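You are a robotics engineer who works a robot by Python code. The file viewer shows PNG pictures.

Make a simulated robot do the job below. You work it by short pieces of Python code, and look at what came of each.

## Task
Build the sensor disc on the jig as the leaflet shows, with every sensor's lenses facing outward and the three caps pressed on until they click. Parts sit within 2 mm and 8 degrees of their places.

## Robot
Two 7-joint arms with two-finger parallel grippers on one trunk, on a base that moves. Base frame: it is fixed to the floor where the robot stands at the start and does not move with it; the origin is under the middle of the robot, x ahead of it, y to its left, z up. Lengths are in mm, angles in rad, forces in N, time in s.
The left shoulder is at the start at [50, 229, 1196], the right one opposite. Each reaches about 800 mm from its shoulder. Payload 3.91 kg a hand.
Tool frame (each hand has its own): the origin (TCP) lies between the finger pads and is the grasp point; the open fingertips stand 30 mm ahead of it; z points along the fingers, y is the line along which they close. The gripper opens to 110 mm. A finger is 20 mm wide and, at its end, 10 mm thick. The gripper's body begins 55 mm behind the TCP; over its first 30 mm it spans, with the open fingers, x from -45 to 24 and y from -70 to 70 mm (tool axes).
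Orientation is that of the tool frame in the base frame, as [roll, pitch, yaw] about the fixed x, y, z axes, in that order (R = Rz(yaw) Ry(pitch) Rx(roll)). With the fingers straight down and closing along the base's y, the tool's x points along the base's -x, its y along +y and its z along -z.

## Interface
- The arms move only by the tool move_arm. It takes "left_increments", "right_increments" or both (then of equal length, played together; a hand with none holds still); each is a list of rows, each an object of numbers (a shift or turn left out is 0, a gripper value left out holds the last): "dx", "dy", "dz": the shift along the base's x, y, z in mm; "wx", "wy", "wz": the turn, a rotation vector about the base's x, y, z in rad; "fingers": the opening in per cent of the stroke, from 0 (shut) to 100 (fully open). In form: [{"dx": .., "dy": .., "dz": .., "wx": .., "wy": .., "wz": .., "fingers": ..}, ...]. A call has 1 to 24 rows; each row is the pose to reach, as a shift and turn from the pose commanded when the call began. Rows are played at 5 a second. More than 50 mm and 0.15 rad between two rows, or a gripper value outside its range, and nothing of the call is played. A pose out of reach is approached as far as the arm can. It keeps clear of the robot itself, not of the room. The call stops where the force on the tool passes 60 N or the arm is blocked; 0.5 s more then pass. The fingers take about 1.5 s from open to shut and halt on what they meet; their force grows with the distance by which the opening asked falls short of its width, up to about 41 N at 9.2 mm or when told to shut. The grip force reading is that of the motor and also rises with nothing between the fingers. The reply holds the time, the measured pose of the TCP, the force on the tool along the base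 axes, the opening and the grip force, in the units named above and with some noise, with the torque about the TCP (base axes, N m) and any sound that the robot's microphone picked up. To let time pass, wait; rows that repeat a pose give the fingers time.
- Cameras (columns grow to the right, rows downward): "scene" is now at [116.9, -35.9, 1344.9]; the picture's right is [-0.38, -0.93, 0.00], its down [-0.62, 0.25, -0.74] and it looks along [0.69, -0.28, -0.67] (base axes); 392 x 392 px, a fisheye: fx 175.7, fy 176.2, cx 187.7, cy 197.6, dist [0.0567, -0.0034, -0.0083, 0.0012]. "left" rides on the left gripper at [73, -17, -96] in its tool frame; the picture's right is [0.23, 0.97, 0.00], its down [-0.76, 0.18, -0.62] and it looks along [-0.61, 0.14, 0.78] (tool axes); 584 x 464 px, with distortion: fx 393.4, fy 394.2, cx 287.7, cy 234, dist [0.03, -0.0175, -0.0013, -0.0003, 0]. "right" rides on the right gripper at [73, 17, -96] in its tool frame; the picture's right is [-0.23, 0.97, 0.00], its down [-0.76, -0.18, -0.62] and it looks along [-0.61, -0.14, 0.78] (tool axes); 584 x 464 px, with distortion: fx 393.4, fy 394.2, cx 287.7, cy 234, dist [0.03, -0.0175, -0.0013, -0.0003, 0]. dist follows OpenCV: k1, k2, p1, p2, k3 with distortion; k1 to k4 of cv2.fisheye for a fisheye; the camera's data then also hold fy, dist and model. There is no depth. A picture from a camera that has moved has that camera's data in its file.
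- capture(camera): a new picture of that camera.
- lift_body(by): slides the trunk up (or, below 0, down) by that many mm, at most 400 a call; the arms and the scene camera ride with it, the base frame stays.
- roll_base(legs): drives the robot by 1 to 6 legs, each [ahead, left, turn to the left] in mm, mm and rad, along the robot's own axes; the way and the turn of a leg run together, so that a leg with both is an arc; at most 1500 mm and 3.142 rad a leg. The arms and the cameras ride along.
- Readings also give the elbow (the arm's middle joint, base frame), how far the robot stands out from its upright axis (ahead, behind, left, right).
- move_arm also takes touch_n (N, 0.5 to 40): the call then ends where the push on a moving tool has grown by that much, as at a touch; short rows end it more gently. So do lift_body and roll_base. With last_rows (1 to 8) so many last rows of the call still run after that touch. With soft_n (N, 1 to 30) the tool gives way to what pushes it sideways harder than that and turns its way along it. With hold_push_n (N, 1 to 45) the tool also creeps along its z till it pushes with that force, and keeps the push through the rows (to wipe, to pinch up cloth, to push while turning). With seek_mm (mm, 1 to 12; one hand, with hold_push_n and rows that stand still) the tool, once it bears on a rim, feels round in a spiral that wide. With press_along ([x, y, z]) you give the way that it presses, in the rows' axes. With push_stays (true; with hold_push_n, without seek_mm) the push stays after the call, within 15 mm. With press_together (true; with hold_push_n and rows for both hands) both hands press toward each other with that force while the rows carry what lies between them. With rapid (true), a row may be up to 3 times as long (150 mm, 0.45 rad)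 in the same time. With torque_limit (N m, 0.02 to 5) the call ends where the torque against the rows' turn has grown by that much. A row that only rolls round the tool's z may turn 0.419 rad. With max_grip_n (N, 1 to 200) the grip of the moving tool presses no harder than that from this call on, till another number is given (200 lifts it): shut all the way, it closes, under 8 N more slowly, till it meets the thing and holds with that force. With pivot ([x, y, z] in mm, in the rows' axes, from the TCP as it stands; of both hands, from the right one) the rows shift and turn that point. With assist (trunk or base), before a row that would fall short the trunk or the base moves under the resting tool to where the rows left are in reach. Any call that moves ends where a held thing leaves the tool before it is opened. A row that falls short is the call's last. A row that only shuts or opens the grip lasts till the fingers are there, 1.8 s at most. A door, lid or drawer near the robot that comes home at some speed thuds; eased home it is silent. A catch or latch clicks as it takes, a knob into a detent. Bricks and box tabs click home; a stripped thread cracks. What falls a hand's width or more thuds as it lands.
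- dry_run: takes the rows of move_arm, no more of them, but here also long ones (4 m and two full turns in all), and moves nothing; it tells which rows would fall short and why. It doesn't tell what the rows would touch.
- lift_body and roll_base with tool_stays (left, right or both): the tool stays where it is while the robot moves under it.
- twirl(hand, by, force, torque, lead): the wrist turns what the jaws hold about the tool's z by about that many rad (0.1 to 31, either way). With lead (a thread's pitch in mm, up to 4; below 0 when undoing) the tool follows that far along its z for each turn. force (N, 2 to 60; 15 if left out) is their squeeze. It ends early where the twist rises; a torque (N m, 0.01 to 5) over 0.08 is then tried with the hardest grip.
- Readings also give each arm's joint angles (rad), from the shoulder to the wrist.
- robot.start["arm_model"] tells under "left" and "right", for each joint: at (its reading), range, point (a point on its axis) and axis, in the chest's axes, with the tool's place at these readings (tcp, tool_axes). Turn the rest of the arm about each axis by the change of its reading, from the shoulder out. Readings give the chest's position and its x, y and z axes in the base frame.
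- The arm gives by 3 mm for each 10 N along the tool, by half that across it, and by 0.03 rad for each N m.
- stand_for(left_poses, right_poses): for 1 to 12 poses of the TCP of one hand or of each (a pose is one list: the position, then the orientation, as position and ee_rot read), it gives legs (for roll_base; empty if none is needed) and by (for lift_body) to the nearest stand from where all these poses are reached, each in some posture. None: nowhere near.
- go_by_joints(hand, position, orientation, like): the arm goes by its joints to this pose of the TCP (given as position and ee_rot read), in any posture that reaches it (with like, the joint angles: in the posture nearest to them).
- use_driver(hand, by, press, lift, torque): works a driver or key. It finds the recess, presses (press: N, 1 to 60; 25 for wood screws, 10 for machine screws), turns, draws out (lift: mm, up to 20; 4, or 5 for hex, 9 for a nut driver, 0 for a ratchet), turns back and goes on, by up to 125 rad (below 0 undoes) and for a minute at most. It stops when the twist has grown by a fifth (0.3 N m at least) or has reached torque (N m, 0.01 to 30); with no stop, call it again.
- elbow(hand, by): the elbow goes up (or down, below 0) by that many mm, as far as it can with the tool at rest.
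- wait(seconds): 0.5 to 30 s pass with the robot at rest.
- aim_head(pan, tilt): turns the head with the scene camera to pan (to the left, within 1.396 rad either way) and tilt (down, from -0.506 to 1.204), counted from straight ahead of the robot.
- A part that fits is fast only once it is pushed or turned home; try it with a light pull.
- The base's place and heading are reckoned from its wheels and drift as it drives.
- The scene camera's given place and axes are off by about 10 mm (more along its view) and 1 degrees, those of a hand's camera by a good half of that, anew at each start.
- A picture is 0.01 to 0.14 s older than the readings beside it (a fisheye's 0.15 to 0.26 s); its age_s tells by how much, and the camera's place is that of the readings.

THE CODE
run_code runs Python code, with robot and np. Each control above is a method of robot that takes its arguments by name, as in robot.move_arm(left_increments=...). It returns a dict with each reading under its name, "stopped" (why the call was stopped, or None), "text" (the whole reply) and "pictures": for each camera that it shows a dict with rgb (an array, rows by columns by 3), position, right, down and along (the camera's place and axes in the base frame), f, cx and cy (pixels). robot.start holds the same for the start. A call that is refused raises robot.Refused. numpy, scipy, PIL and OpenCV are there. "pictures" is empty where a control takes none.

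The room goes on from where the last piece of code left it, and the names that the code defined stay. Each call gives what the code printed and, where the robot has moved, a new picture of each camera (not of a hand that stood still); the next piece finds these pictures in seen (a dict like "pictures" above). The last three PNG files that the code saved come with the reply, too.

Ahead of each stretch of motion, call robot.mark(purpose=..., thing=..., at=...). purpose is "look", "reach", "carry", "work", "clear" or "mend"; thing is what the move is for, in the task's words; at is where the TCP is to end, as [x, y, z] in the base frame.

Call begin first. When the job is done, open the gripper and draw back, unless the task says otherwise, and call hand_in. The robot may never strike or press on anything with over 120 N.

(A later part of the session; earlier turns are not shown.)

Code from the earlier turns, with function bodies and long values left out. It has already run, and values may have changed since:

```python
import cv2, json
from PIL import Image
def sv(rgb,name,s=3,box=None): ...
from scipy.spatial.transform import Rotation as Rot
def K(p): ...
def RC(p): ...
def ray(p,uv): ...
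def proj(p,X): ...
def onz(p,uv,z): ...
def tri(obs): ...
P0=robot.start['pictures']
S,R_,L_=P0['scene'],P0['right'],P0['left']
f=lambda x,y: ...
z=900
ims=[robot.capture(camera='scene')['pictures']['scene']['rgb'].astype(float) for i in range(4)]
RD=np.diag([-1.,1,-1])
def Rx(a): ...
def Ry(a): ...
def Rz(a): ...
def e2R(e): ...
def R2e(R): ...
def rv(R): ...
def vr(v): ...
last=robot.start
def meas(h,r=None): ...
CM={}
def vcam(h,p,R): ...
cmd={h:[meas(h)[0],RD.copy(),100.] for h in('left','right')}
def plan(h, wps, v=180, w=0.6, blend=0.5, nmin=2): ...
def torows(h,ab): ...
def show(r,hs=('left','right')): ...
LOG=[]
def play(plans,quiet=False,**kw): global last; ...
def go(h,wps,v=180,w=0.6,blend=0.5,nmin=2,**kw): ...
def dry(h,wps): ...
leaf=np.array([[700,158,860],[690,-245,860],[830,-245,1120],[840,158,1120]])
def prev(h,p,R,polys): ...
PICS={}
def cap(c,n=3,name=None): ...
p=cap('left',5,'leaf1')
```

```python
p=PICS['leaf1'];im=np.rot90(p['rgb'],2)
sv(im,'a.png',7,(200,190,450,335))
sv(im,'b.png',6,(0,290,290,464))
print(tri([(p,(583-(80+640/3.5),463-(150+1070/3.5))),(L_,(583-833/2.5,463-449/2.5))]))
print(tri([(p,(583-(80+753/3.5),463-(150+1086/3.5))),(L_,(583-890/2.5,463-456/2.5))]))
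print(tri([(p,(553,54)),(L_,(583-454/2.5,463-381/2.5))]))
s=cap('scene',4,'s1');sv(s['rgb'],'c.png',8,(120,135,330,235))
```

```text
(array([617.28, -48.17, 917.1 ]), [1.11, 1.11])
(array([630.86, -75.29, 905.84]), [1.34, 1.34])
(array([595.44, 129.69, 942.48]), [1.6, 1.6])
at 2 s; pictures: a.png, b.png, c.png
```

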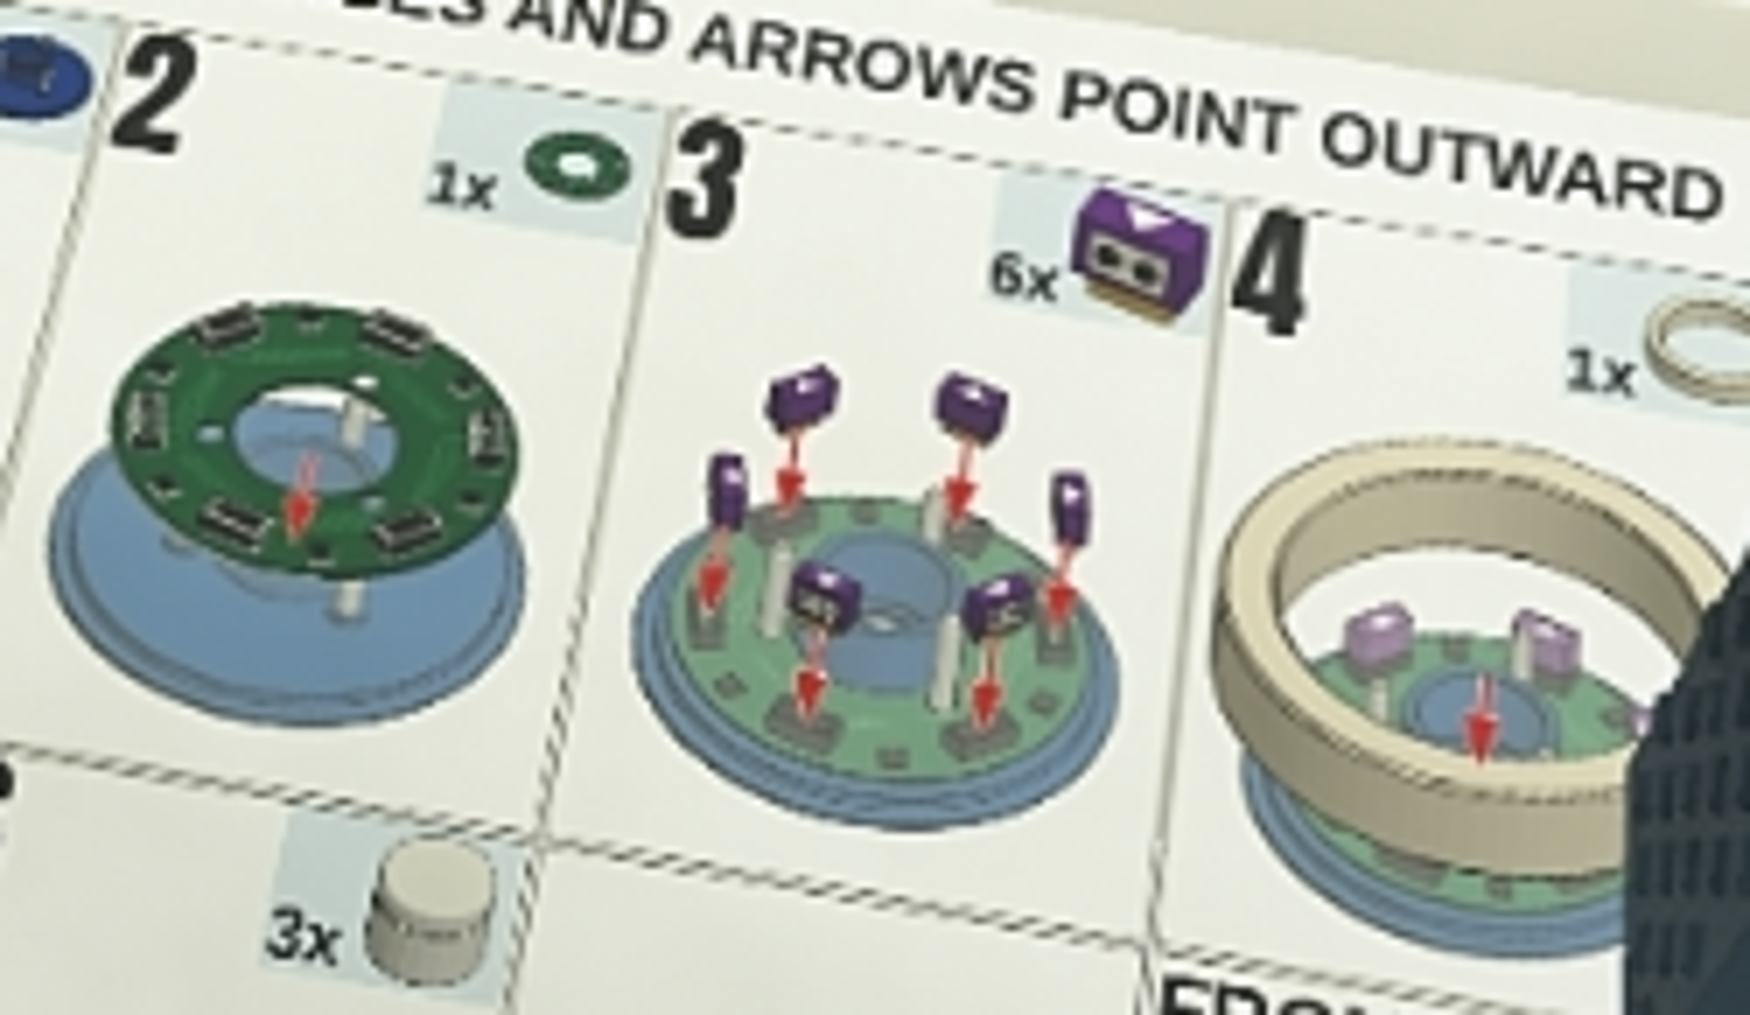

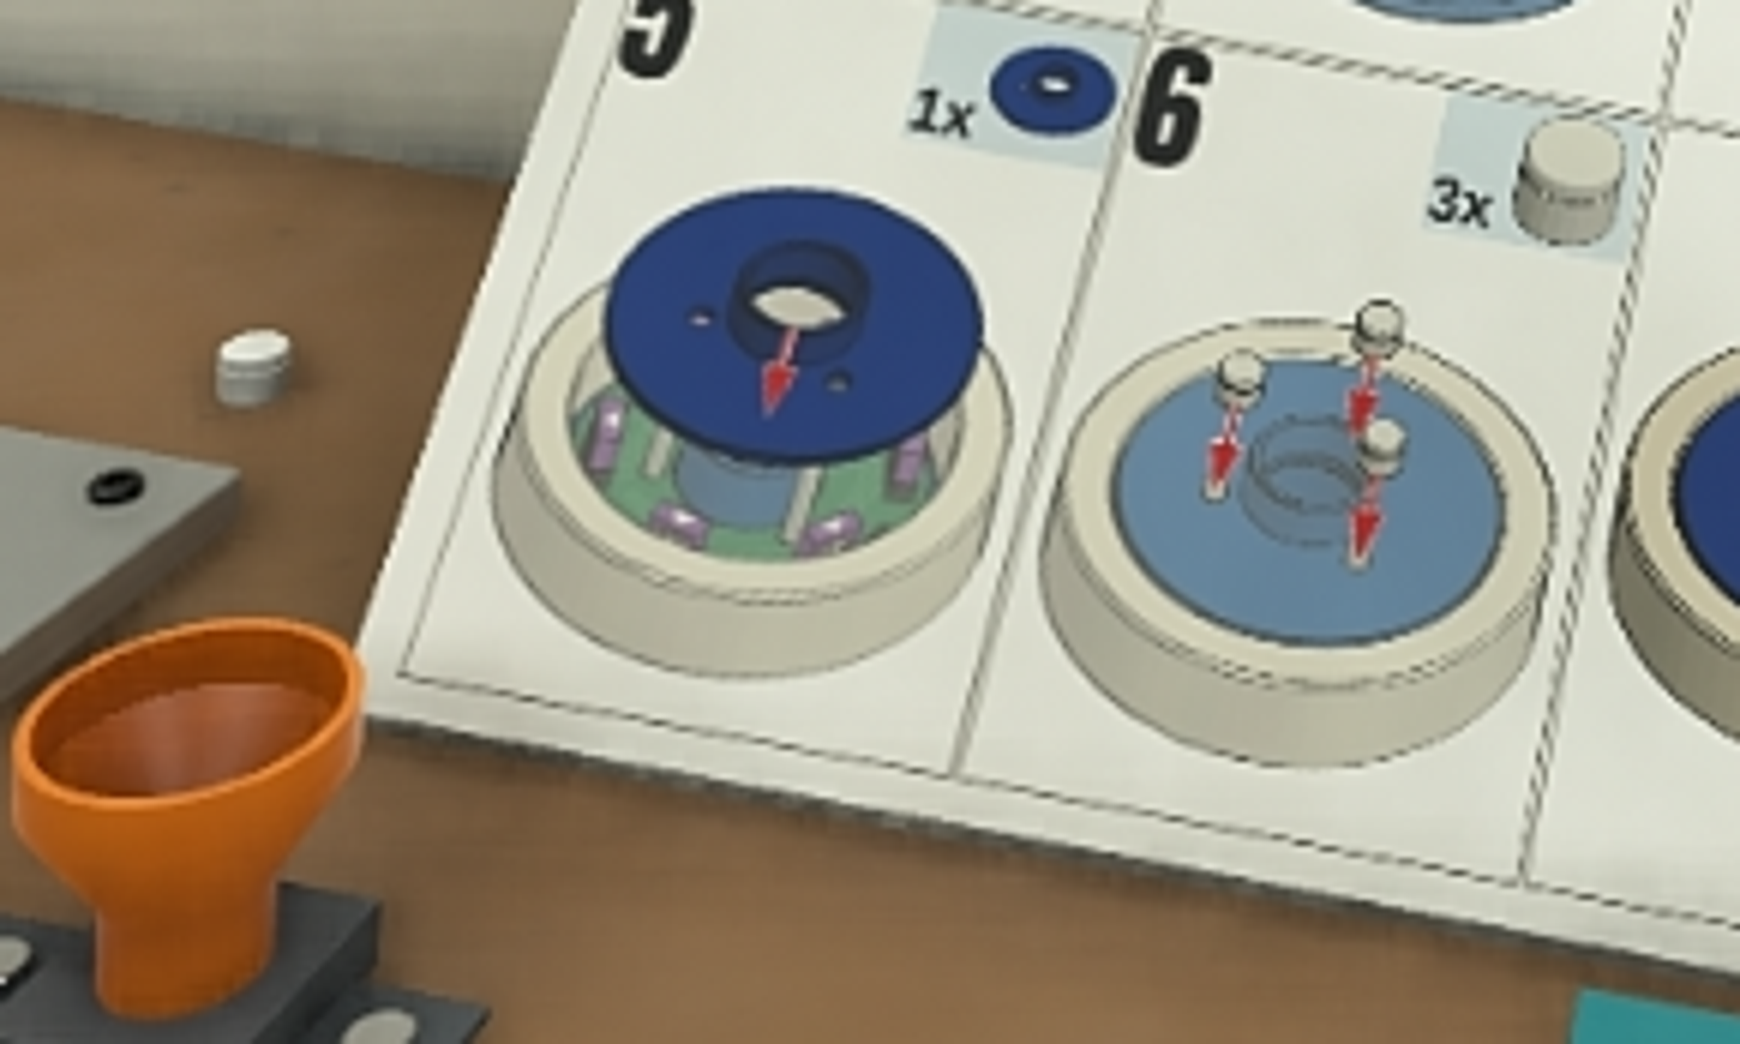

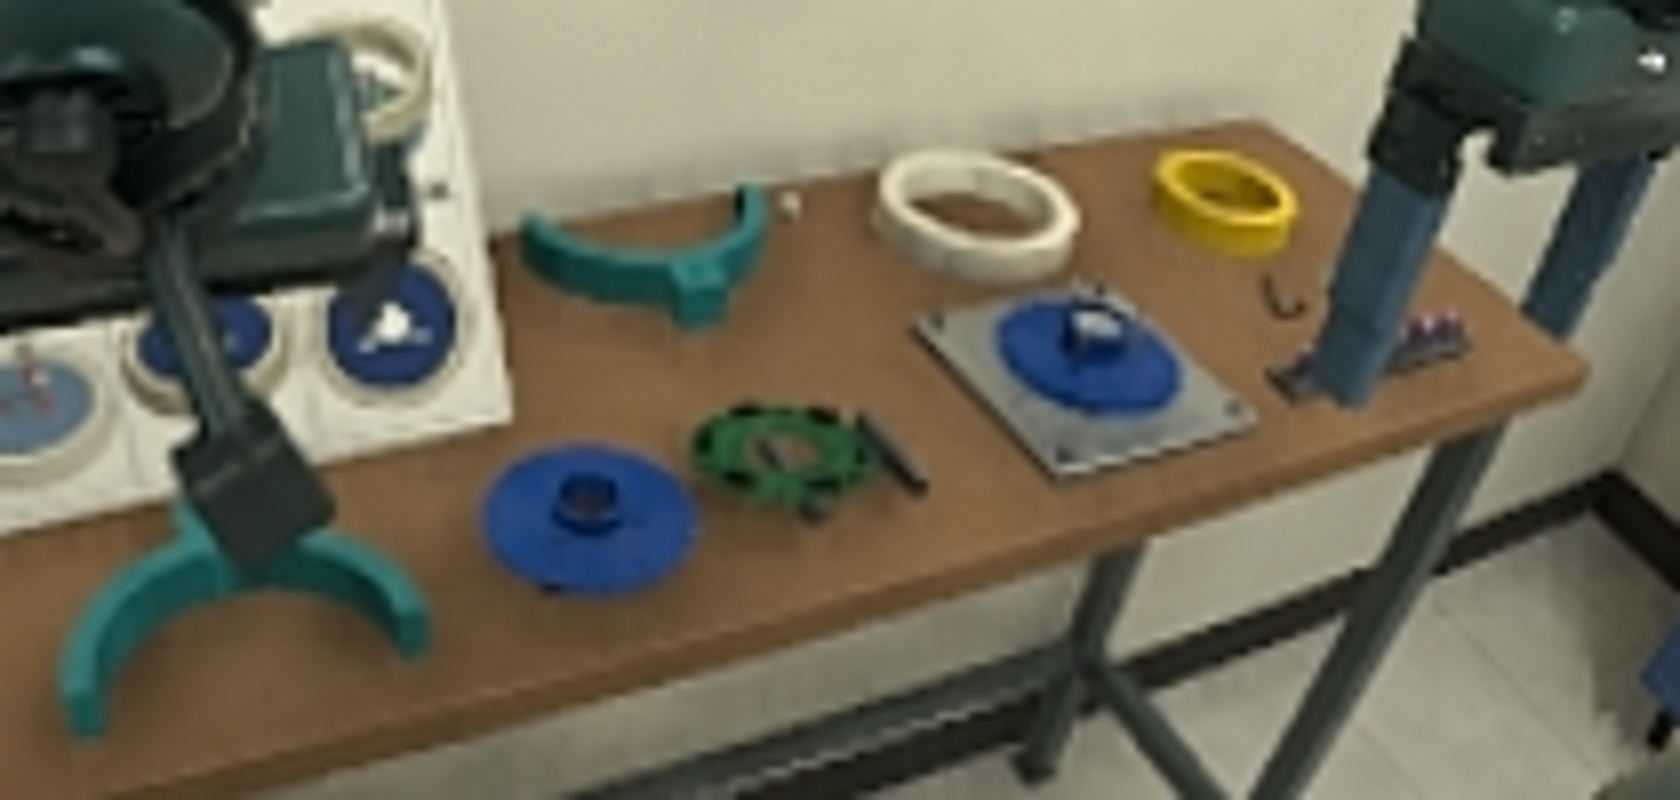

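```python
z=875
s=PICS['s1'];g=lambda x,y:(120+x/8,135+y/8)
for n,uv in dict(cap3=(790,205),white=(978,225),sensL=(1285,382),sensR=(1455,338),jig=(1088,362),green=(785,455),blue=(590,520),corner=(1588,365),corner2=(1255,120)).items(): print(n,onz(s,g(*uv),z))
print('cart',onz(s,(327,222),0),onz(s,(360,222),0),'leg',onz(s,(266,255),0))
print('cap2',onz(PICS['leaf1'],(541.5,113),875),'cap1',onz(L_,(399,235),875))
print('jig R',onz(R_,(583-914/2.5,463-412/2.5),880),'edge',onz(R_,(583-800/2.5,463-625/2.5),865))
pose=lambda p,R:[float(x) for x in list(p)+list(R2e(R))]
ps=[pose([590,-365,905],RD),pose([590,-590,910],RD),pose([520,-850,905],RD),pose([580,-245,915],RD),pose([815,-500,900],RD),pose([750,-620,910],Rz(-90)@RD)]
print(robot.stand_for(right_poses=ps)['text'])
dry('left',[([380,150,1135],Ry(-20)@RD),([290,380,1130],RD)])
```

```text
cap3 [ 803.64 -495.37  875.  ]
white [ 738.22 -604.1   875.  ]
sensL [ 524.83 -686.16  875.  ]
sensR [ 514.85 -853.99  875.  ]
jig [ 586.47 -574.85  875.  ]
green [ 580.8  -362.59  875.  ]
blue [ 574.12 -248.61  875.  ]
corner [ 453.63 -941.45  875.  ]
corner2 [ 802.47 -945.73  875.  ]
cart [  471.17 -1955.64     0.  ] [  182.99 -2523.71     0.  ] leg [ 517.93 -956.75    0.  ]
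cap2 [775.8  243.57 875.  ] cap1 [535.09 118.19 875.  ]
jig R [ 609.8  -597.72  880.  ] edge [ 493.96 -500.99  865.  ]
legs: [[300.0, -225.0, 0.0]]
by: 0.0
every row is in reach
at 2 s; pictures: scene
```

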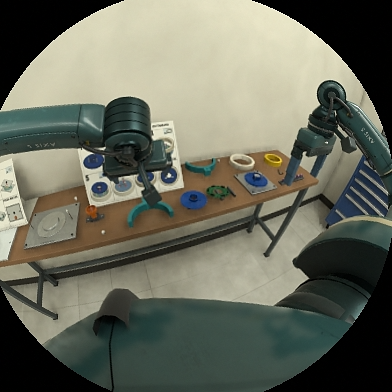

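```python
from scipy.optimize import least_squares
AM=robot.start['arm_model']
def fk(h,q,allp=False):
    m=AM[h];R=np.eye(3);t=np.zeros(3);pts=[]
    for i in range(7):
        a=np.array(m['axis'][i]);p=np.array(m['point'][i]);pts.append(R@p+t)
        Ri=vr(a/np.linalg.norm(a)*(q[i]-m['at'][i]));t=t+R@(p-Ri@p);R=R@Ri
    P=R@np.array(m['tcp'])+t;Rt=R@np.array(m['tool_axes']).T
    return (P,Rt,np.array(pts)) if allp else (P,Rt)
def ik(h,P,R,chest,q0=None):
    m=AM[h];rg=np.array(m['range']);q0=np.array(m['at'] if q0 is None else q0)
    def res(q):
        p,r=fk(h,q);return np.r_[p+chest-P,300*rv(r@R.T),0.5*(q-q0)]
    s=least_squares(res,np.clip(q0,rg[:,0]+.02,rg[:,1]-.02),bounds=(rg[:,0],rg[:,1]))
    return s.x,np.linalg.norm(s.fun[:6])
for ch in([200,-330,1195],[240,-330,1195],[240,-330,1150],[240,-280,1150]):
    print(ch)
    for n,P,y in[('green',[590,-365,905],0),('jig',[600,-590,910],0),('sensR',[530,-860,905],0),('sensL',[535,-710,905],0),('blue',[580,-250,915],0),('cap3',[815,-505,900],0),('ring',[750,-615,910],0)]:
        q,e=ik('right',np.array(P),Rz(y)@RD,np.array(ch));print('  ',n,q,round(e,1),fk('right',q,True)[2][3]+ch)
```

```text
[200, -330, 1195]
   green [ 0.85  0.29 -1.08  1.83 -2.21  1.92 -1.89] 0.0 [ 484.08 -631.19 1003.88]
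   jig [ 0.67  0.91 -0.77  2.   -2.03  1.78 -2.32] 0.0 [ 386.48 -794.42 1045.06]
   sensR [ 0.48  1.67 -0.89  1.76 -1.57  1.16 -3.  ] 5.5 [ 254.24 -869.07 1214.22]
   sensL [ 0.33  1.43 -0.6   2.1  -1.82  1.41 -2.53] 0.0 [ 282.9  -864.57 1149.4 ]
   blue [ 0.95 -0.04 -1.19  1.56 -2.24  1.9  -1.78] 0.0 [ 505.43 -528.76 1020.72]
   cap3 [ 1.19  0.25 -1.03  0.8  -2.14  1.6  -2.7 ] 0.0 [ 536.56 -618.52 1090.73]
   ring [ 1.01  0.64 -0.9   1.29 -2.09  1.71 -2.68] 0.0 [ 474.69 -731.37 1067.2 ]
[240, -330, 1195]
   green [ 0.79  0.31 -1.1   1.97 -2.23  1.97 -1.8 ] 0.0 [ 511.04 -635.61  990.54]
   jig [ 0.57  0.98 -0.73  2.15 -2.02  1.77 -2.25] 0.0 [ 401.25 -809.8  1049.2 ]
   sensR [ 0.75  1.78 -1.22  1.88 -1.57  1.09 -3.  ] 6.4 [ 263.93 -866.2  1233.51]
   sensL [ 0.34  1.62 -0.75  2.23 -1.79  1.22 -2.47] 0.0 [ 303.28 -869.35 1201.39]
   blue [ 0.89 -0.03 -1.21  1.7  -2.26  1.95 -1.68] 0.0 [ 534.62 -530.07 1005.65]
   cap3 [ 1.09  0.37 -1.    1.12 -2.14  1.68 -2.56] 0.0 [ 556.09 -656.21 1067.4 ]
   ring [ 0.91  0.73 -0.86  1.5  -2.07  1.74 -2.59] 0.0 [ 487.55 -755.43 1057.44]
[240, -330, 1150]
   green [ 0.93  0.31 -1.1   2.01 -2.07  2.01 -1.7 ] 0.0 [ 536.19 -636.15  976.87]
   jig [ 0.67  0.99 -0.7   2.19 -1.91  1.87 -2.2 ] 0.0 [ 413.98 -811.59 1018.24]
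   sensR [ 1.07  1.81 -1.35  1.92 -1.57  1.28 -3.  ] 9.4 [ 243.24 -864.65 1180.42]
   sensL [ 0.46  1.69 -0.73  2.27 -1.66  1.3  -2.49] 0.0 [ 293.13 -868.47 1177.4 ]
   blue [ 0.99 -0.05 -1.18  1.73 -2.13  2.01 -1.61] 0.0 [ 552.93 -525.53  987.88]
   cap3 [ 1.15  0.39 -0.99  1.17 -2.1   1.77 -2.53] 0.0 [ 562.49 -660.61 1040.67]
   ring [ 0.98  0.74 -0.84  1.54 -2.02  1.84 -2.57] 0.0 [ 495.37 -758.3  1029.02]
[240, -280, 1150]
   green [ 0.88  0.46 -1.03  2.1  -2.04  2.01 -1.77] 0.0 [ 516.79 -631.38  976.45]
   jig [ 0.59  1.15 -0.61  2.15 -1.86  1.78 -2.35] 0.0 [ 379.82 -787.02 1044.3 ]
   sensR [ 0.84  1.82 -1.18  1.84 -1.57  1.22 -3.  ] 39.1 [ 251.26 -813.94 1195.22]
   sensL [ 0.53  1.79 -0.85  2.17 -1.58  1.2  -2.69] 0.0 [ 274.63 -814.77 1202.89]
   blue [ 0.99  0.11 -1.17  1.88 -2.07  2.01 -1.6 ] 0.0 [ 553.95 -525.21  986.9 ]
   cap3 [ 1.13  0.48 -0.95  1.19 -2.09  1.77 -2.61] 0.0 [ 550.31 -639.01 1041.07]
   ring [ 0.96  0.83 -0.8   1.49 -2.    1.81 -2.69] 0.0 [ 478.75 -727.75 1035.76]
at 2 s; pictures: none, as the robot has not moved
```

```python
robot.mark(purpose='clear',thing='leaflet',at=[290,380,1130])
r=go('left',[([390,150,1135],Ry(-20)@RD),([290,380,1130],RD)],v=220)
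print(r['left_joint angles'],r['left_elbow'])
robot.mark(purpose='reach',thing='green board',at=[494,-806,1157])
r=robot.roll_base(legs=[[190,-380,0]]);last=r;print(r['text'])
def sync():
    for h in cmd: cmd[h][0],cmd[h][1]=meas(h)
sync()
```

```text
left t 4.9 p [288.7, 379.8, 1127.5] e [-3.136, 0.001, 3.14] F [0.7, -0.9, 0.7] T [-0.02, 0.0, -0.01] w 110.0 g 0.1
  left joints allow a turn about the tool's z of : [0.524, -5.411]
[2.189, 1.593, -1.712, 2.218, -1.276, 1.95, -2.459] [60.7, 539.3, 1197.6]
t: 8.9
left_position: [480.6, 1.7, 1127.8]
left_ee_rot: [-3.138, 0.001, 3.141]
left_contact_force: [-0.6, -0.6, -0.3]
left_torque: [-0.04, 0.01, -0.03]
left_grip_width: 110.0
left_grip_force: 0.0
left_joint angles: [2.187, 1.59, -1.712, 2.215, -1.279, 1.95, -2.459]
left_elbow: [254.3, 159.1, 1198.0]
right_position: [493.8, -803.1, 1157.7]
right_ee_rot: [-3.142, 0.0, 3.141]
right_contact_force: [0.1, 0.3, 0.3]
right_torque: [-0.05, 0.0, 0.02]
right_grip_width: 110.1
right_grip_force: 0.1
right_joint angles: [0.771, 1.611, -0.258, 2.035, -1.295, 2.011, -2.635]
right_elbow: [249.0, -917.0, 1212.8]
trunk travel left (down, up): [-416.0, 87.0]
robot x, y, heading: [188.1, -378.1, -0.002]
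stands out: [350.0, 295.0, 602.0, 599.0]
chest position: [189.5, -377.4, 1195.7]
chest axes: [[1.0, -0.0002, 0.0003], [0.0002, 1.0, -0.0005], [-0.0003, 0.0005, 1.0]]
head pan, tilt: [-0.387, 0.737]
at 9 s; pictures: scene, right, left
```

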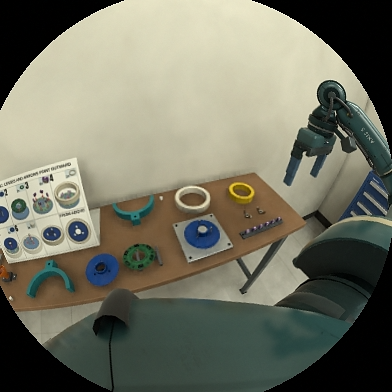

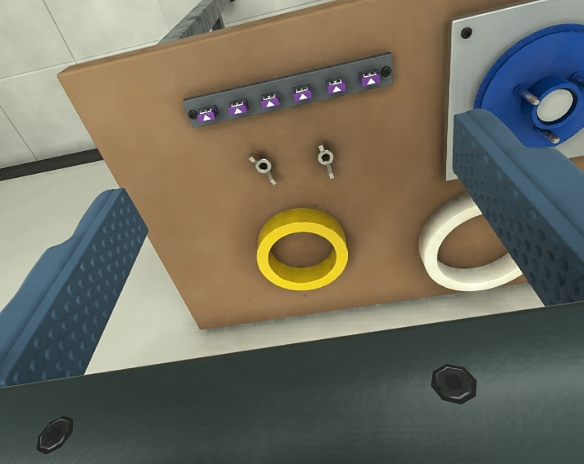

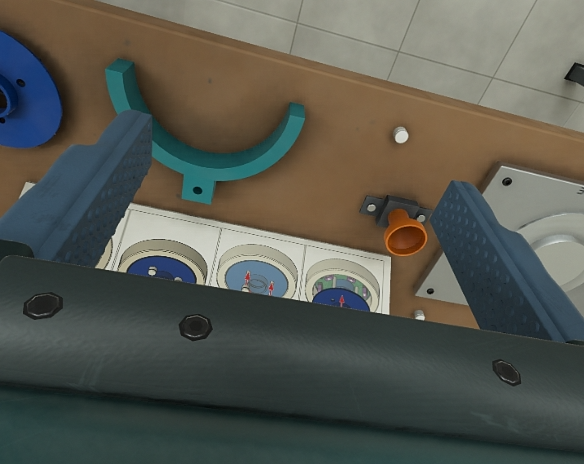

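```python
print(robot.capture(camera='right').keys())
def cap(c,n=4,name=None):
    ps=[robot.capture(camera=c) for i in range(n)]
    p=dict(ps[-1]['pictures'][c]);p['rgb']=np.mean([q['pictures'][c]['rgb'] for q in ps],0)
    for k in('position','right','down','along'): p[k]=np.mean([q['pictures'][c][k] for q in ps],0)
    p['sd']=np.std([q['pictures'][c]['position'] for q in ps],0)
    p['cam']=c
    if name: PICS[name]=p
    return p
p=cap('right',6,'r1');print(p['sd'],p['position'])
l=cap('left',4,'l1');s=cap('scene',4,'s2')
from PIL import ImageDraw
def zoom(p,box,name='a.png',s=None,pts=None,lines=None,grid=10,gamma=1):
    x0,y0,x1,y1=box;s=s or max(1,int(min(1400/(x1-x0),1100/(y1-y0))))
    a=255*(np.clip(p['rgb'],0,255)/255)**gamma
    im=Image.fromarray(a.astype(np.uint8)).crop(box).resize(((x1-x0)*s,(y1-y0)*s),Image.BICUBIC);d=ImageDraw.Draw(im)
    T=lambda u,v:((u-x0+.5)*s,(v-y0+.5)*s)
    if grid:
        for u in range((x0//grid+1)*grid,x1,grid): d.line([T(u,y0),(T(u,y0)[0],10)],fill=(255,255,0));d.text((T(u,0)[0]+2,10),str(u),fill=(255,255,0))
        for v in range((y0//grid+1)*grid,y1,grid): d.line([(0,T(0,v)[1]),(10,T(0,v)[1])],fill=(255,255,0));d.text((12,T(0,v)[1]-5),str(v),fill=(255,255,0))
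    if pts is not None:
        for u,v in np.array(pts).reshape(-1,2):
            x,y=T(u,v);d.line([x-4,y,x+4,y],fill=(255,0,0));d.line([x,y-4,x,y+4],fill=(255,0,0))
    for ln in lines or []: d.line([T(u,v) for u,v in ln],fill=(255,60,0))
    im.save(name);ZM[name]=(x0,y0,s)
ZM={}
def Z(name,*xy):
    x0,y0,s=ZM[name] if isinstance(name,str) else name;a=np.array(xy,float).reshape(-1,2)/s+[x0-.5,y0-.5];return a if len(a)>1 else a[0]
zoom(p,(170,40,410,140),'a.png');zoom(p,(430,0,584,190),'b.png');zoom(s,(70,170,310,300),'c.png');print(ZM)
print('cap1',tri([(L_,(399,234)),(l,(401.5,135.5))]))
print('scr',tri([(R_,(152,267.5)),(p,(466.5,33))]))
```

```text
dict_keys(['stopped', 'text', 'taken', 'pictures'])
[0. 0. 0.] [ 421.5 -787.4 1252.6]
{'a.png': (170, 40, 5), 'b.png': (430, 0, 5), 'c.png': (70, 170, 5)}
cap1 (array([545.33, 129.56, 857.38]), [2.56, 2.56])
scr (array([ 531.05, -657.35,  884.6 ]), [0.07, 0.07])
at 9 s; pictures: a.png, b.png, c.png
```

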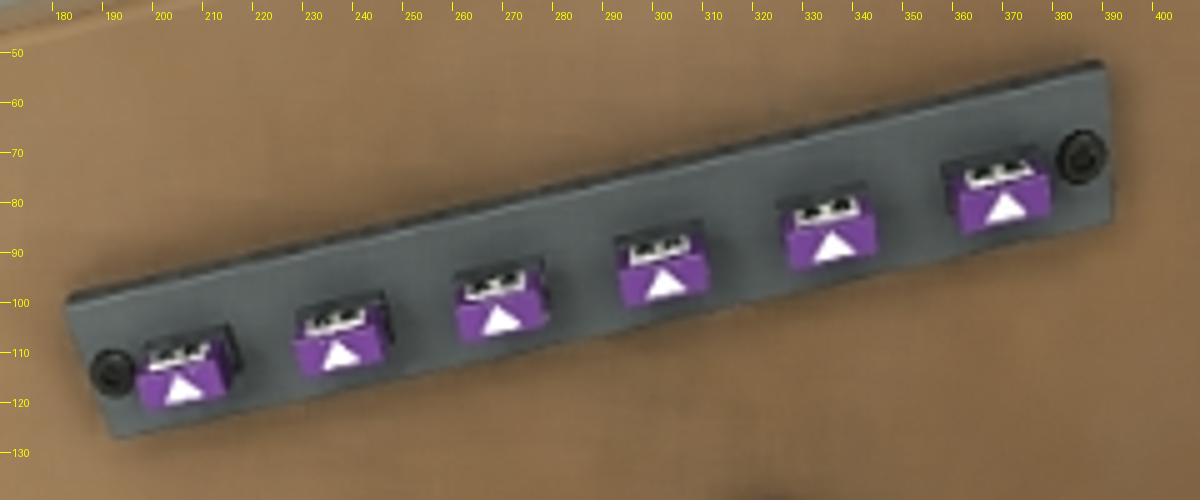

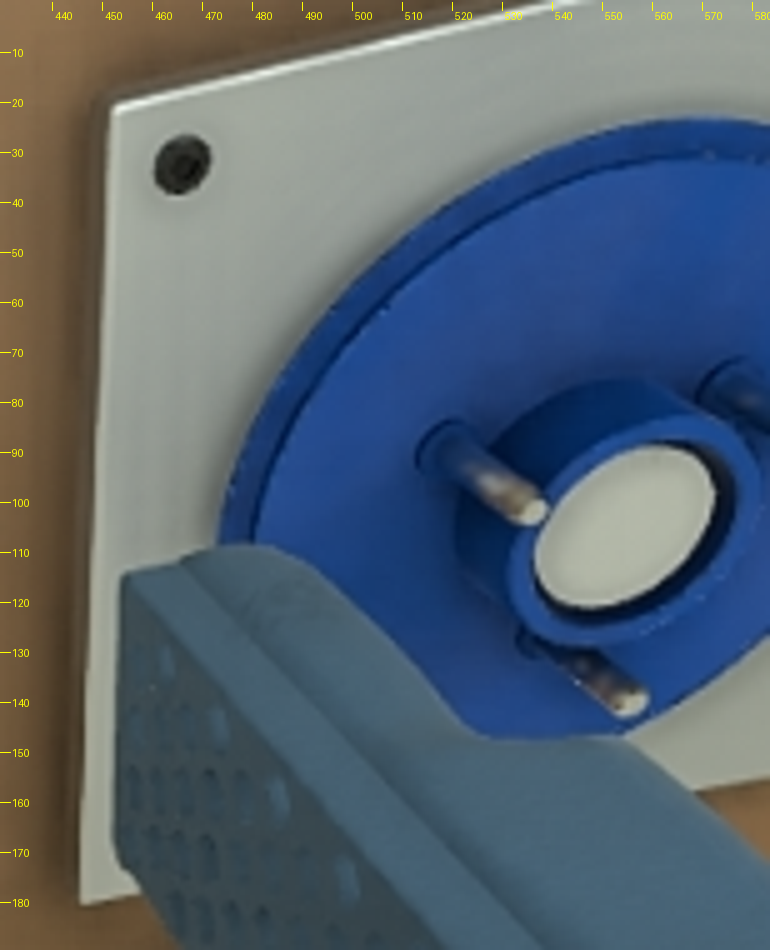

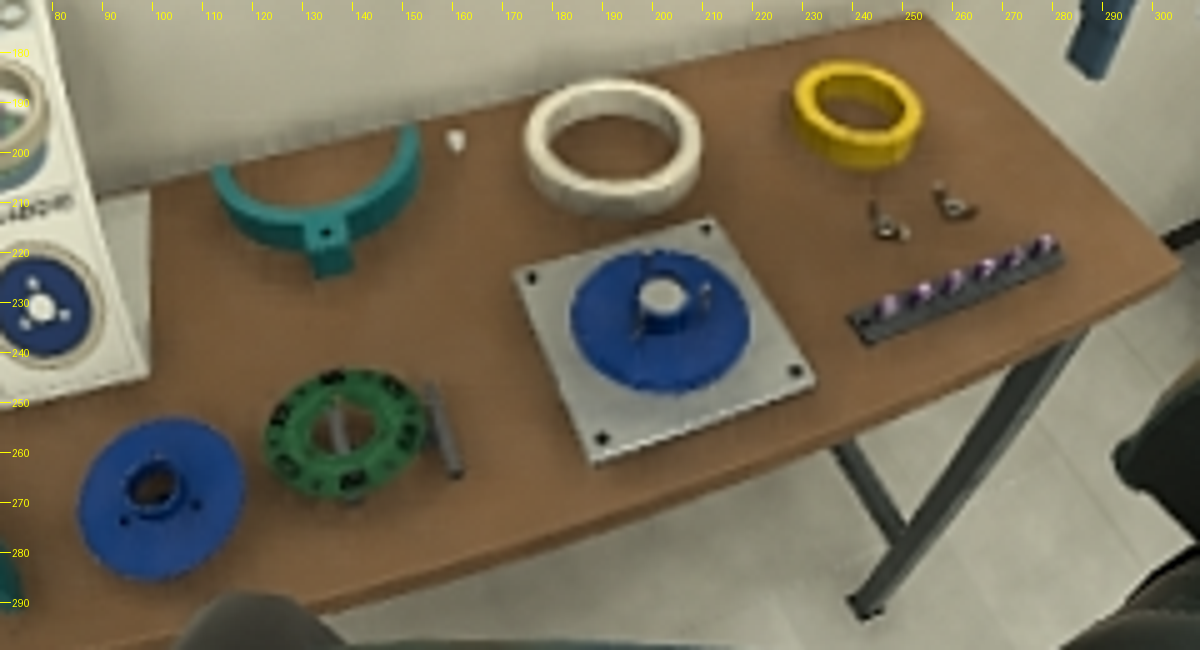

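```python
robot.mark(purpose='reach',thing='green board',at=[580,-370,915])
r=go('right',[([555,-600,1035],RD)])
p=cap('right',6,'r2');print(p['position'],r['right_joint angles'],r['chest position'])
zoom(p,(150,20,450,280),'a.png')
```

```text
right t 10.9 p [556.3, -599.9, 1035.0] e [-3.142, 0.0, 3.141] F [-0.4, -0.7, 0.2] T [0.01, 0.01, 0.01] w 110.1 g 0.1
  right joints allow a turn about the tool's z of : [5.236, -0.873]
[ 481.9 -583.  1131.5] [-0.684, 2.374, 0.616, 2.183, -1.173, 1.063, -2.131] [190.7, -378.6, 1195.6]
at 11 s; pictures: scene, right, a.png
```

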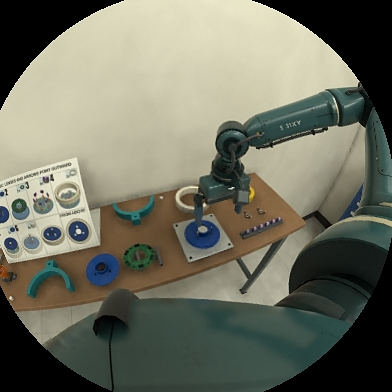

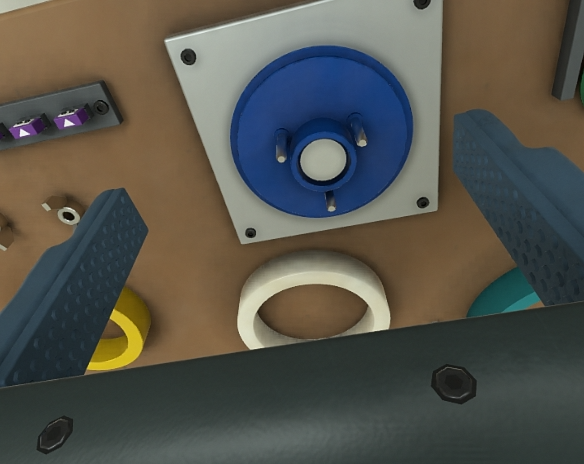

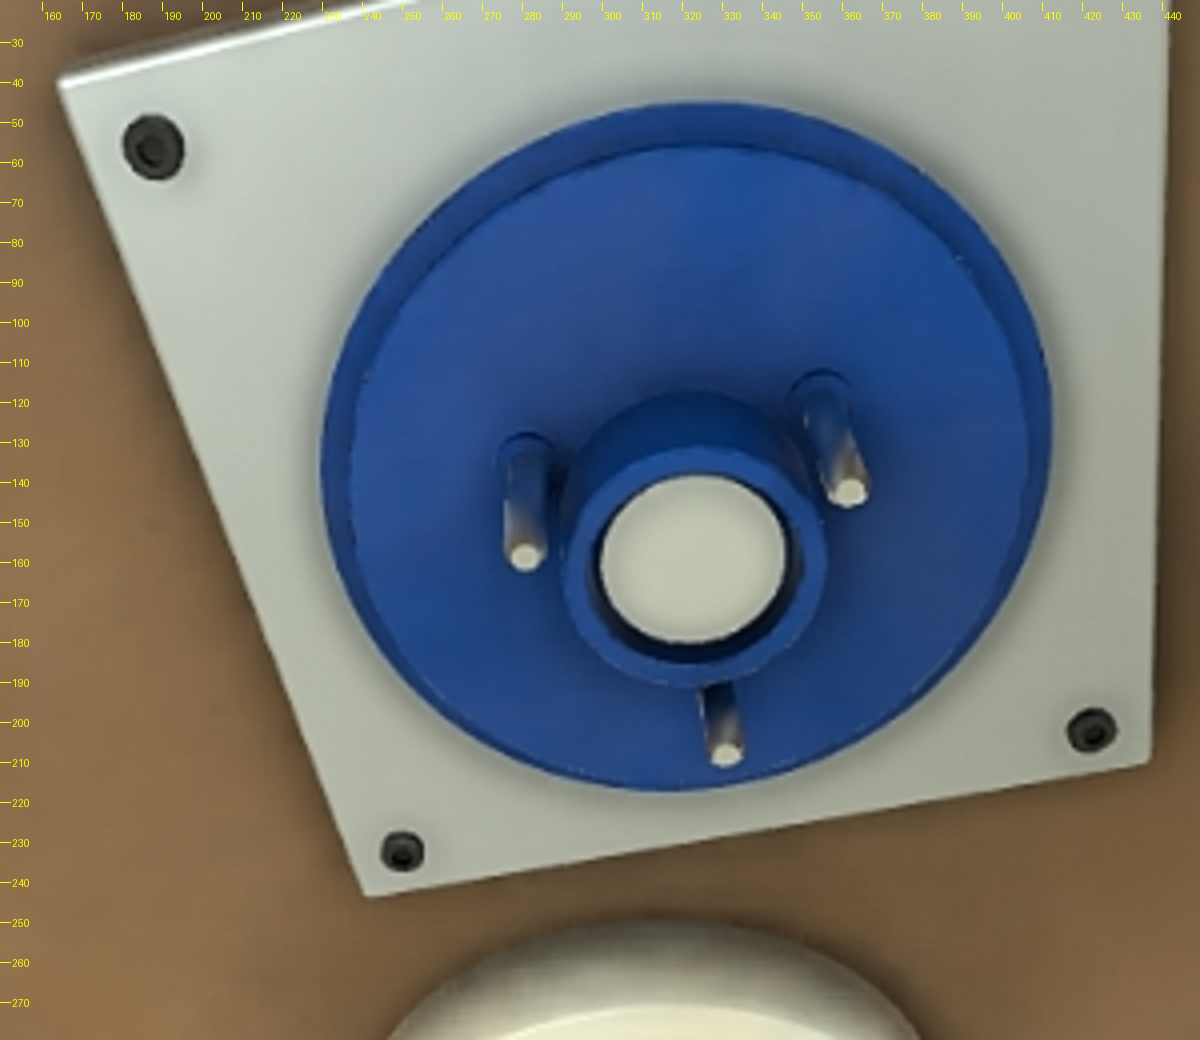

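```python
r1,r2=PICS['r1'],PICS['r2']
A=(150,20,4);B=(430,0,5);C=(170,40,5)
OBS={} # name -> {pic:uv}
def ob(n,pic,uv): OBS.setdefault(n,{})[pic]=np.array(uv,float)
def blob(p,uv,rad=6,mode='white'):
    u,v=int(round(uv[0])),int(round(uv[1]));a=p['rgb'][max(v-rad,0):v+rad+1,max(u-rad,0):u+rad+1]
    gch=a.min(2) if mode=='white' else 255-a.max(2)
    up=cv2.resize(gch.astype(np.float32),None,fx=8,fy=8,interpolation=cv2.INTER_CUBIC)
    cu,cvv=int((uv[0]-max(u-rad,0)+.5)*8),int((uv[1]-max(v-rad,0)+.5)*8)
    th=(np.percentile(up[max(cvv-10,0):cvv+10,max(cu-10,0):cu+10],80)+np.percentile(up,30))/2
    n,lab,st,ce=cv2.connectedComponentsWithStats((up>th).astype(np.uint8))
    k=lab[cvv,cu]
    if k==0: k=1+np.argmin(np.linalg.norm(ce[1:]-[cu,cvv],axis=1))
    return (ce[k]+.5)/8-.5+[max(u-rad,0),max(v-rad,0)]
ob('scrFR','r1',blob(r1,Z(B,183,164),10,'dark'));ob('scrFR','r2',blob(r2,Z(A,154,147),13,'dark'))
ob('pinR','r1',Z(B,533,510));ob('pinR','r2',Z(A,525,556))
ob('pinB','r1',Z(B,630,701));ob('pinB','r2',Z(A,726,753));ob('pinL','r2',Z(A,849,491))
ob('post','r1',blob(r1,Z(B,624,526),26));ob('post','r2',blob(r2,Z(A,692,558),32))
ob('cBR','r1',Z(B,80,905));ob('cBR','r2',Z(A,365,897))
ob('scrBR','r2',blob(r2,Z(A,402,851),9,'dark'));ob('scrBL','r2',blob(r2,Z(A,1091,730),10,'dark'))
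ob('rackL','r1',Z(C,1081,157));ob('rackL','r2',(100.5,107))
for i,xy in enumerate([(1004,210),(833,248),(664,286),(500,322),(340,357),(183,392)]): ob('s%d'%i,'r1',blob(r1,Z(C,*xy),6))
ob('s0','r2',blob(r2,(68,123),8));ob('s1','r2',blob(r2,(24,133),8))
PT={}
for n,o in OBS.items():
    if len(o)>1: X,e=tri([(PICS[k],uv) for k,uv in o.items()]);PT[n]=X;print(n,X,e)
zp=(PT['pinR'][2]+PT['pinB'][2])/2
pins=np.array([onz(r2,OBS[n]['r2'],zp) for n in('pinB','pinL','pinR')]);c=pins.mean(0);print(c,np.linalg.norm(pins-c,axis=1),np.degrees(np.arctan2(*(pins-c)[:,1::-1].T)))
print([onz(r1,OBS['s%d'%i]['r1'],PT['s0'][2]) for i in range(6)])
zoom(R_,(315,220,435,300),'a.png',gamma=0.8);print(ZM['a.png'])
zoom(PICS['l1'],(0,20,90,160),'b.png',gamma=0.8)
```

```text
scrFR [ 531.66 -655.98  879.34] [0.41, 0.41]
pinR [ 587.18 -611.76  923.  ] [0.02, 0.02]
pinB [ 628.97 -588.69  921.64] [0.33, 0.33]
post [ 601.13 -588.15  908.75] [0.2, 0.2]
cBR [ 679.48 -669.62  877.42] [0.0, 0.0]
rackL [ 548.42 -724.49  876.31] [0.21, 0.21]
s0 [ 548.9  -740.83  892.43] [0.2, 0.2]
s1 [ 548.37 -771.8   892.85] [0.22, 0.22]
[ 601.49 -588.28  922.32] [27.39 27.44 27.42] [  -0.77  119.22 -120.69]
[array([ 549.12, -740.84,  892.43]), array([ 548.76, -771.8 ,  892.43]), array([ 548.24, -802.67,  892.43]), array([ 547.87, -833.68,  892.43]), array([ 547.35, -864.63,  892.43]), array([ 546.99, -895.5 ,  892.43])]
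(315, 220, 11)
at 11 s; pictures: a.png, b.png
```

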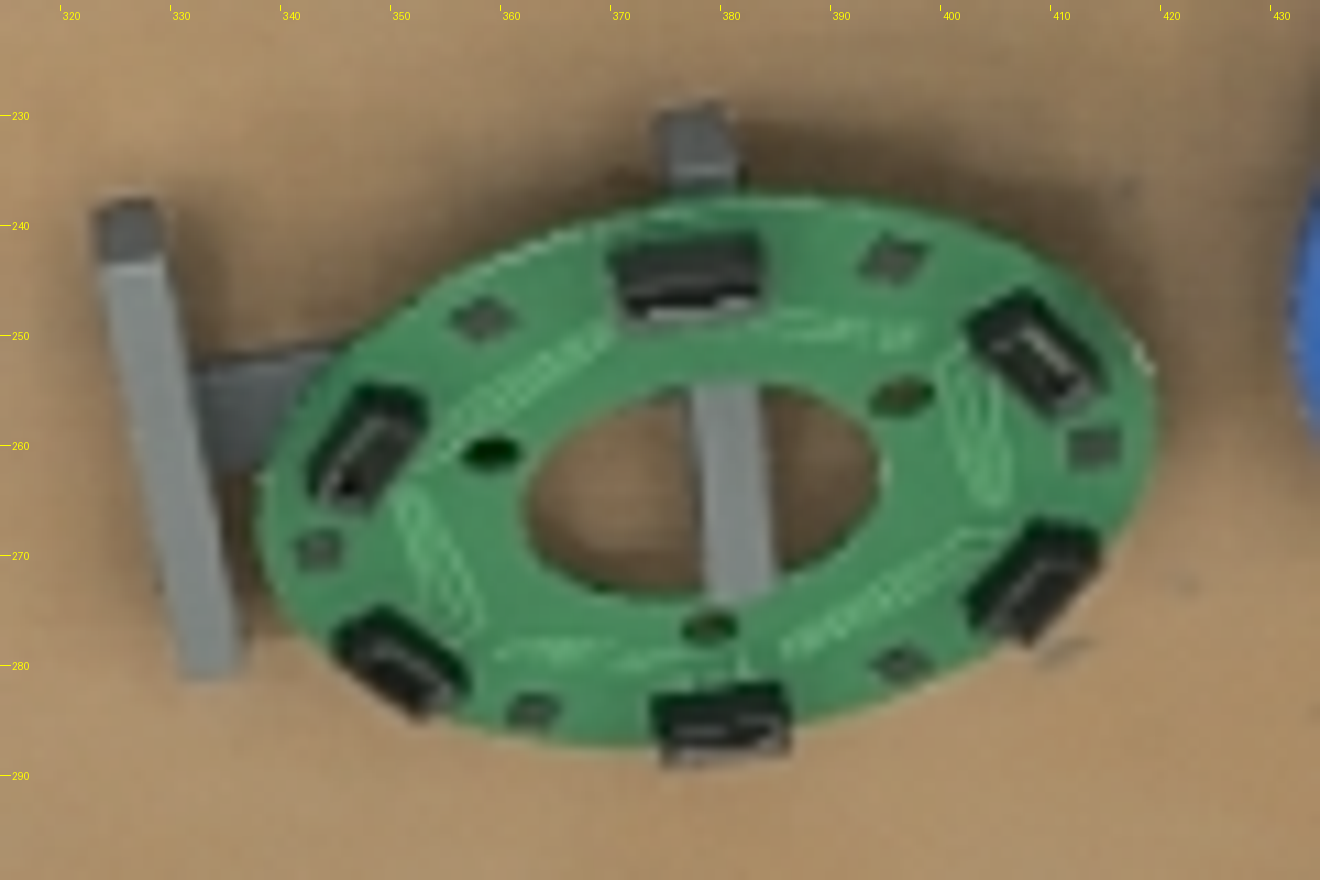

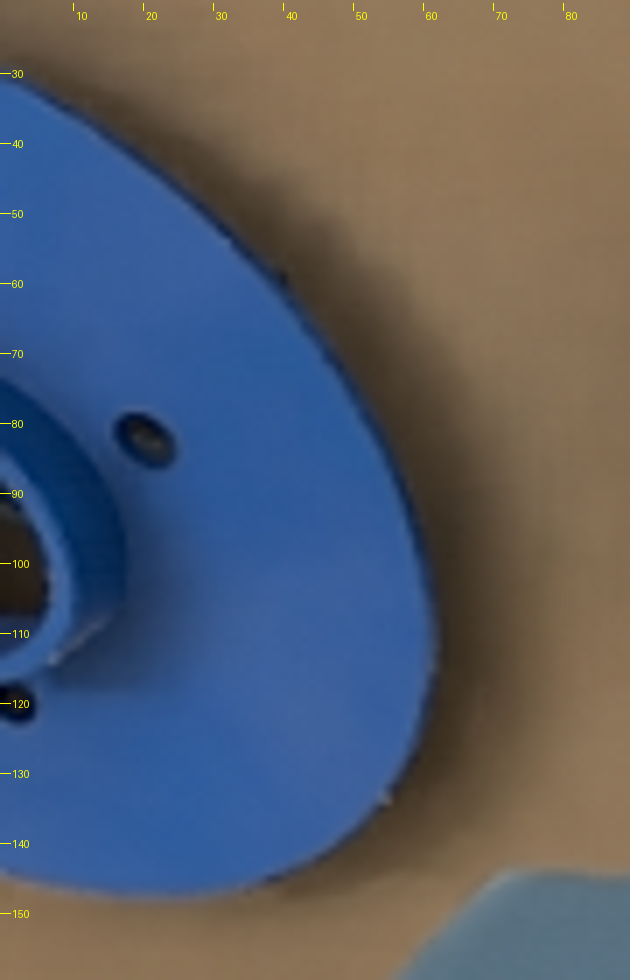

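```python
from scipy.ndimage import map_coordinates,gaussian_filter
def samp(ch,uv): uv=np.asarray(uv);return map_coordinates(ch,[uv[...,1],uv[...,0]],order=1,mode='nearest')
def circ(c,r,th,n=None):
    X=np.c_[np.cos(th),np.sin(th),0*th]*np.reshape(r,(-1,1))
    if n is not None: X=X@vr([n[0],n[1],0]).T
    return X+c
def edge_circle(p,ch,c,r,dr=3,sign=1,th=None,n=None,minamp=0):
    th=np.radians(np.arange(0,360,3.)) if th is None else np.radians(th)
    rs=np.linspace(r-dr,r+dr,61);out=[];chs=gaussian_filter(ch.astype(float),0.6)
    for t in th:
        uv=proj(p,circ(np.array(c),rs,np.full(61,t),n))
        if uv.min()<1 or uv[:,0].max()>ch.shape[1]-2 or uv[:,1].max()>ch.shape[0]-2: continue
        g=-sign*np.gradient(gaussian_filter(samp(chs,uv),1.5));g=np.abs(g) if sign==0 else g
        k=np.argmax(g)
        if 2<k<58 and g[k]>minamp:
            w=np.clip(g-0.6*g[k],0,None);w[np.abs(np.arange(61)-k)>10]=0
            out.append((uv*w[:,None]).sum(0)/w.sum())
    return np.array(out)
def fitc(p,uv,z):
    X=onz(p,uv,z)[:,:2];c0=X.mean(0)
    s=least_squares(lambda a:np.linalg.norm(X-a[:2],axis=1)-a[2],[*c0,np.linalg.norm(X-c0,axis=1).mean()],loss='cauchy',f_scale=0.2)
    return s.x,float(np.median(np.abs(s.fun)))
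def findc(p,ch,c,r,dr=3,sign=1,th=None,it=2):
    c=np.array(c,float)
    for i in range(it):
        uv=edge_circle(p,ch,c,r,dr if i==0 else min(dr,2),sign,th);a,e=fitc(p,uv,c[2]);c[:2]=a[:2];r=a[2]
    return c,r,e,uv
green=lambda p:p['rgb'][...,1].astype(float)-p['rgb'][...,0]
blue=lambda p:p['rgb'][...,2].astype(float)-p['rgb'][...,0]
gray=lambda p:p['rgb'].astype(float).mean(2)
PICS['r0']=R_
c0=onz(R_,(378.5,264),882);print(c0)
print(findc(R_,green(R_),c0,50,6)[:3],findc(R_,green(R_),c0,20,4,-1)[:3])
print(onz(R_,Z((315,220,11),492,453,902,397,709,628),882))
print('base',findc(r2,blue(r2),[601.4,-588.3,888],58,4)[:3],findc(r2,r2['rgb'][...,2],[601.4,-588.3,892],53,2.5)[:3],'post',findc(r2,gray(r2),PT['post'],14,3)[:3])
print('ring',onz(r2,[(237.5,318),(390,318),(313,271),(313,284),(254,320),(371,318)],900),onz(r2,(313,249),870))
print('ring r1',onz(r1,[(420,255),(437,254),(467,291),(467,281)],900))
```

```text
[ 593.62 -373.77  882.  ]
(array([ 594.42, -371.89,  882.  ]), np.float64(45.65559902854824), 0.7209557410359437) (array([ 594.45, -374.17,  882.  ]), np.float64(18.949854407404462), 0.6990967835260147)
[[ 582.26 -397.16  882.  ]
 [ 584.24 -350.49  882.  ]
 [ 616.52 -375.13  882.  ]]
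base (array([ 600.32, -588.34,  888.  ]), np.float64(60.29941671919759), 0.08367932717734661) (array([ 600.73, -588.34,  892.  ]), np.float64(55.51274095286462), 0.15687381315533955) post (array([ 601.48, -588.28,  908.75]), np.float64(14.471700087025152), 0.06446298996889599)
ring [[ 744.66 -690.79  900.  ]
 [ 775.71 -556.79  900.  ]
 [ 702.71 -613.41  900.  ]
 [ 717.4  -616.22  900.  ]
 [ 750.73 -677.07  900.  ]
 [ 771.9  -573.43  900.  ]] [ 705.28 -612.37  870.  ]
ring r1 [[ 762.49 -704.56  900.  ]
 [ 765.49 -684.92  900.  ]
 [ 839.47 -647.46  900.  ]
 [ 820.61 -648.3   900.  ]]
at 11 s; pictures: none, as the robot has not moved
```

```python
r=go('right',[([582,-372,975],RD)])
p=r3=cap('right',6,'r3');print(p['position'],r['right_joint angles'],r['chest position'])
zoom(p,(150,20,470,280),'a.png');print(ZM)
```

```text
right t 12.2 p [567.5, -490.2, 1003.3] e [-3.14, 0.0, 3.14] F [-0.2, 0.2, -0.6] T [0.02, -0.01, 0.02] w 110.1 g 0.1
  right hand out of reach, approached as far as the arm can : row 4 (row 4: joint 1, 2 at its end (1 is at the shoulder); short by 5.0 mm and 0.0 rad)
  right joints allow a turn about the tool's z of : [4.712, -1.222]
[ 494.6 -472.5 1099.5] [-1.162, 2.564, 1.108, 2.058, -1.363, 1.22, -1.777] [190.2, -378.6, 1195.4]
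{'a.png': (150, 20, 4), 'b.png': (0, 20, 7), 'c.png': (70, 170, 5)}
at 12 s; pictures: scene, right, a.png
```

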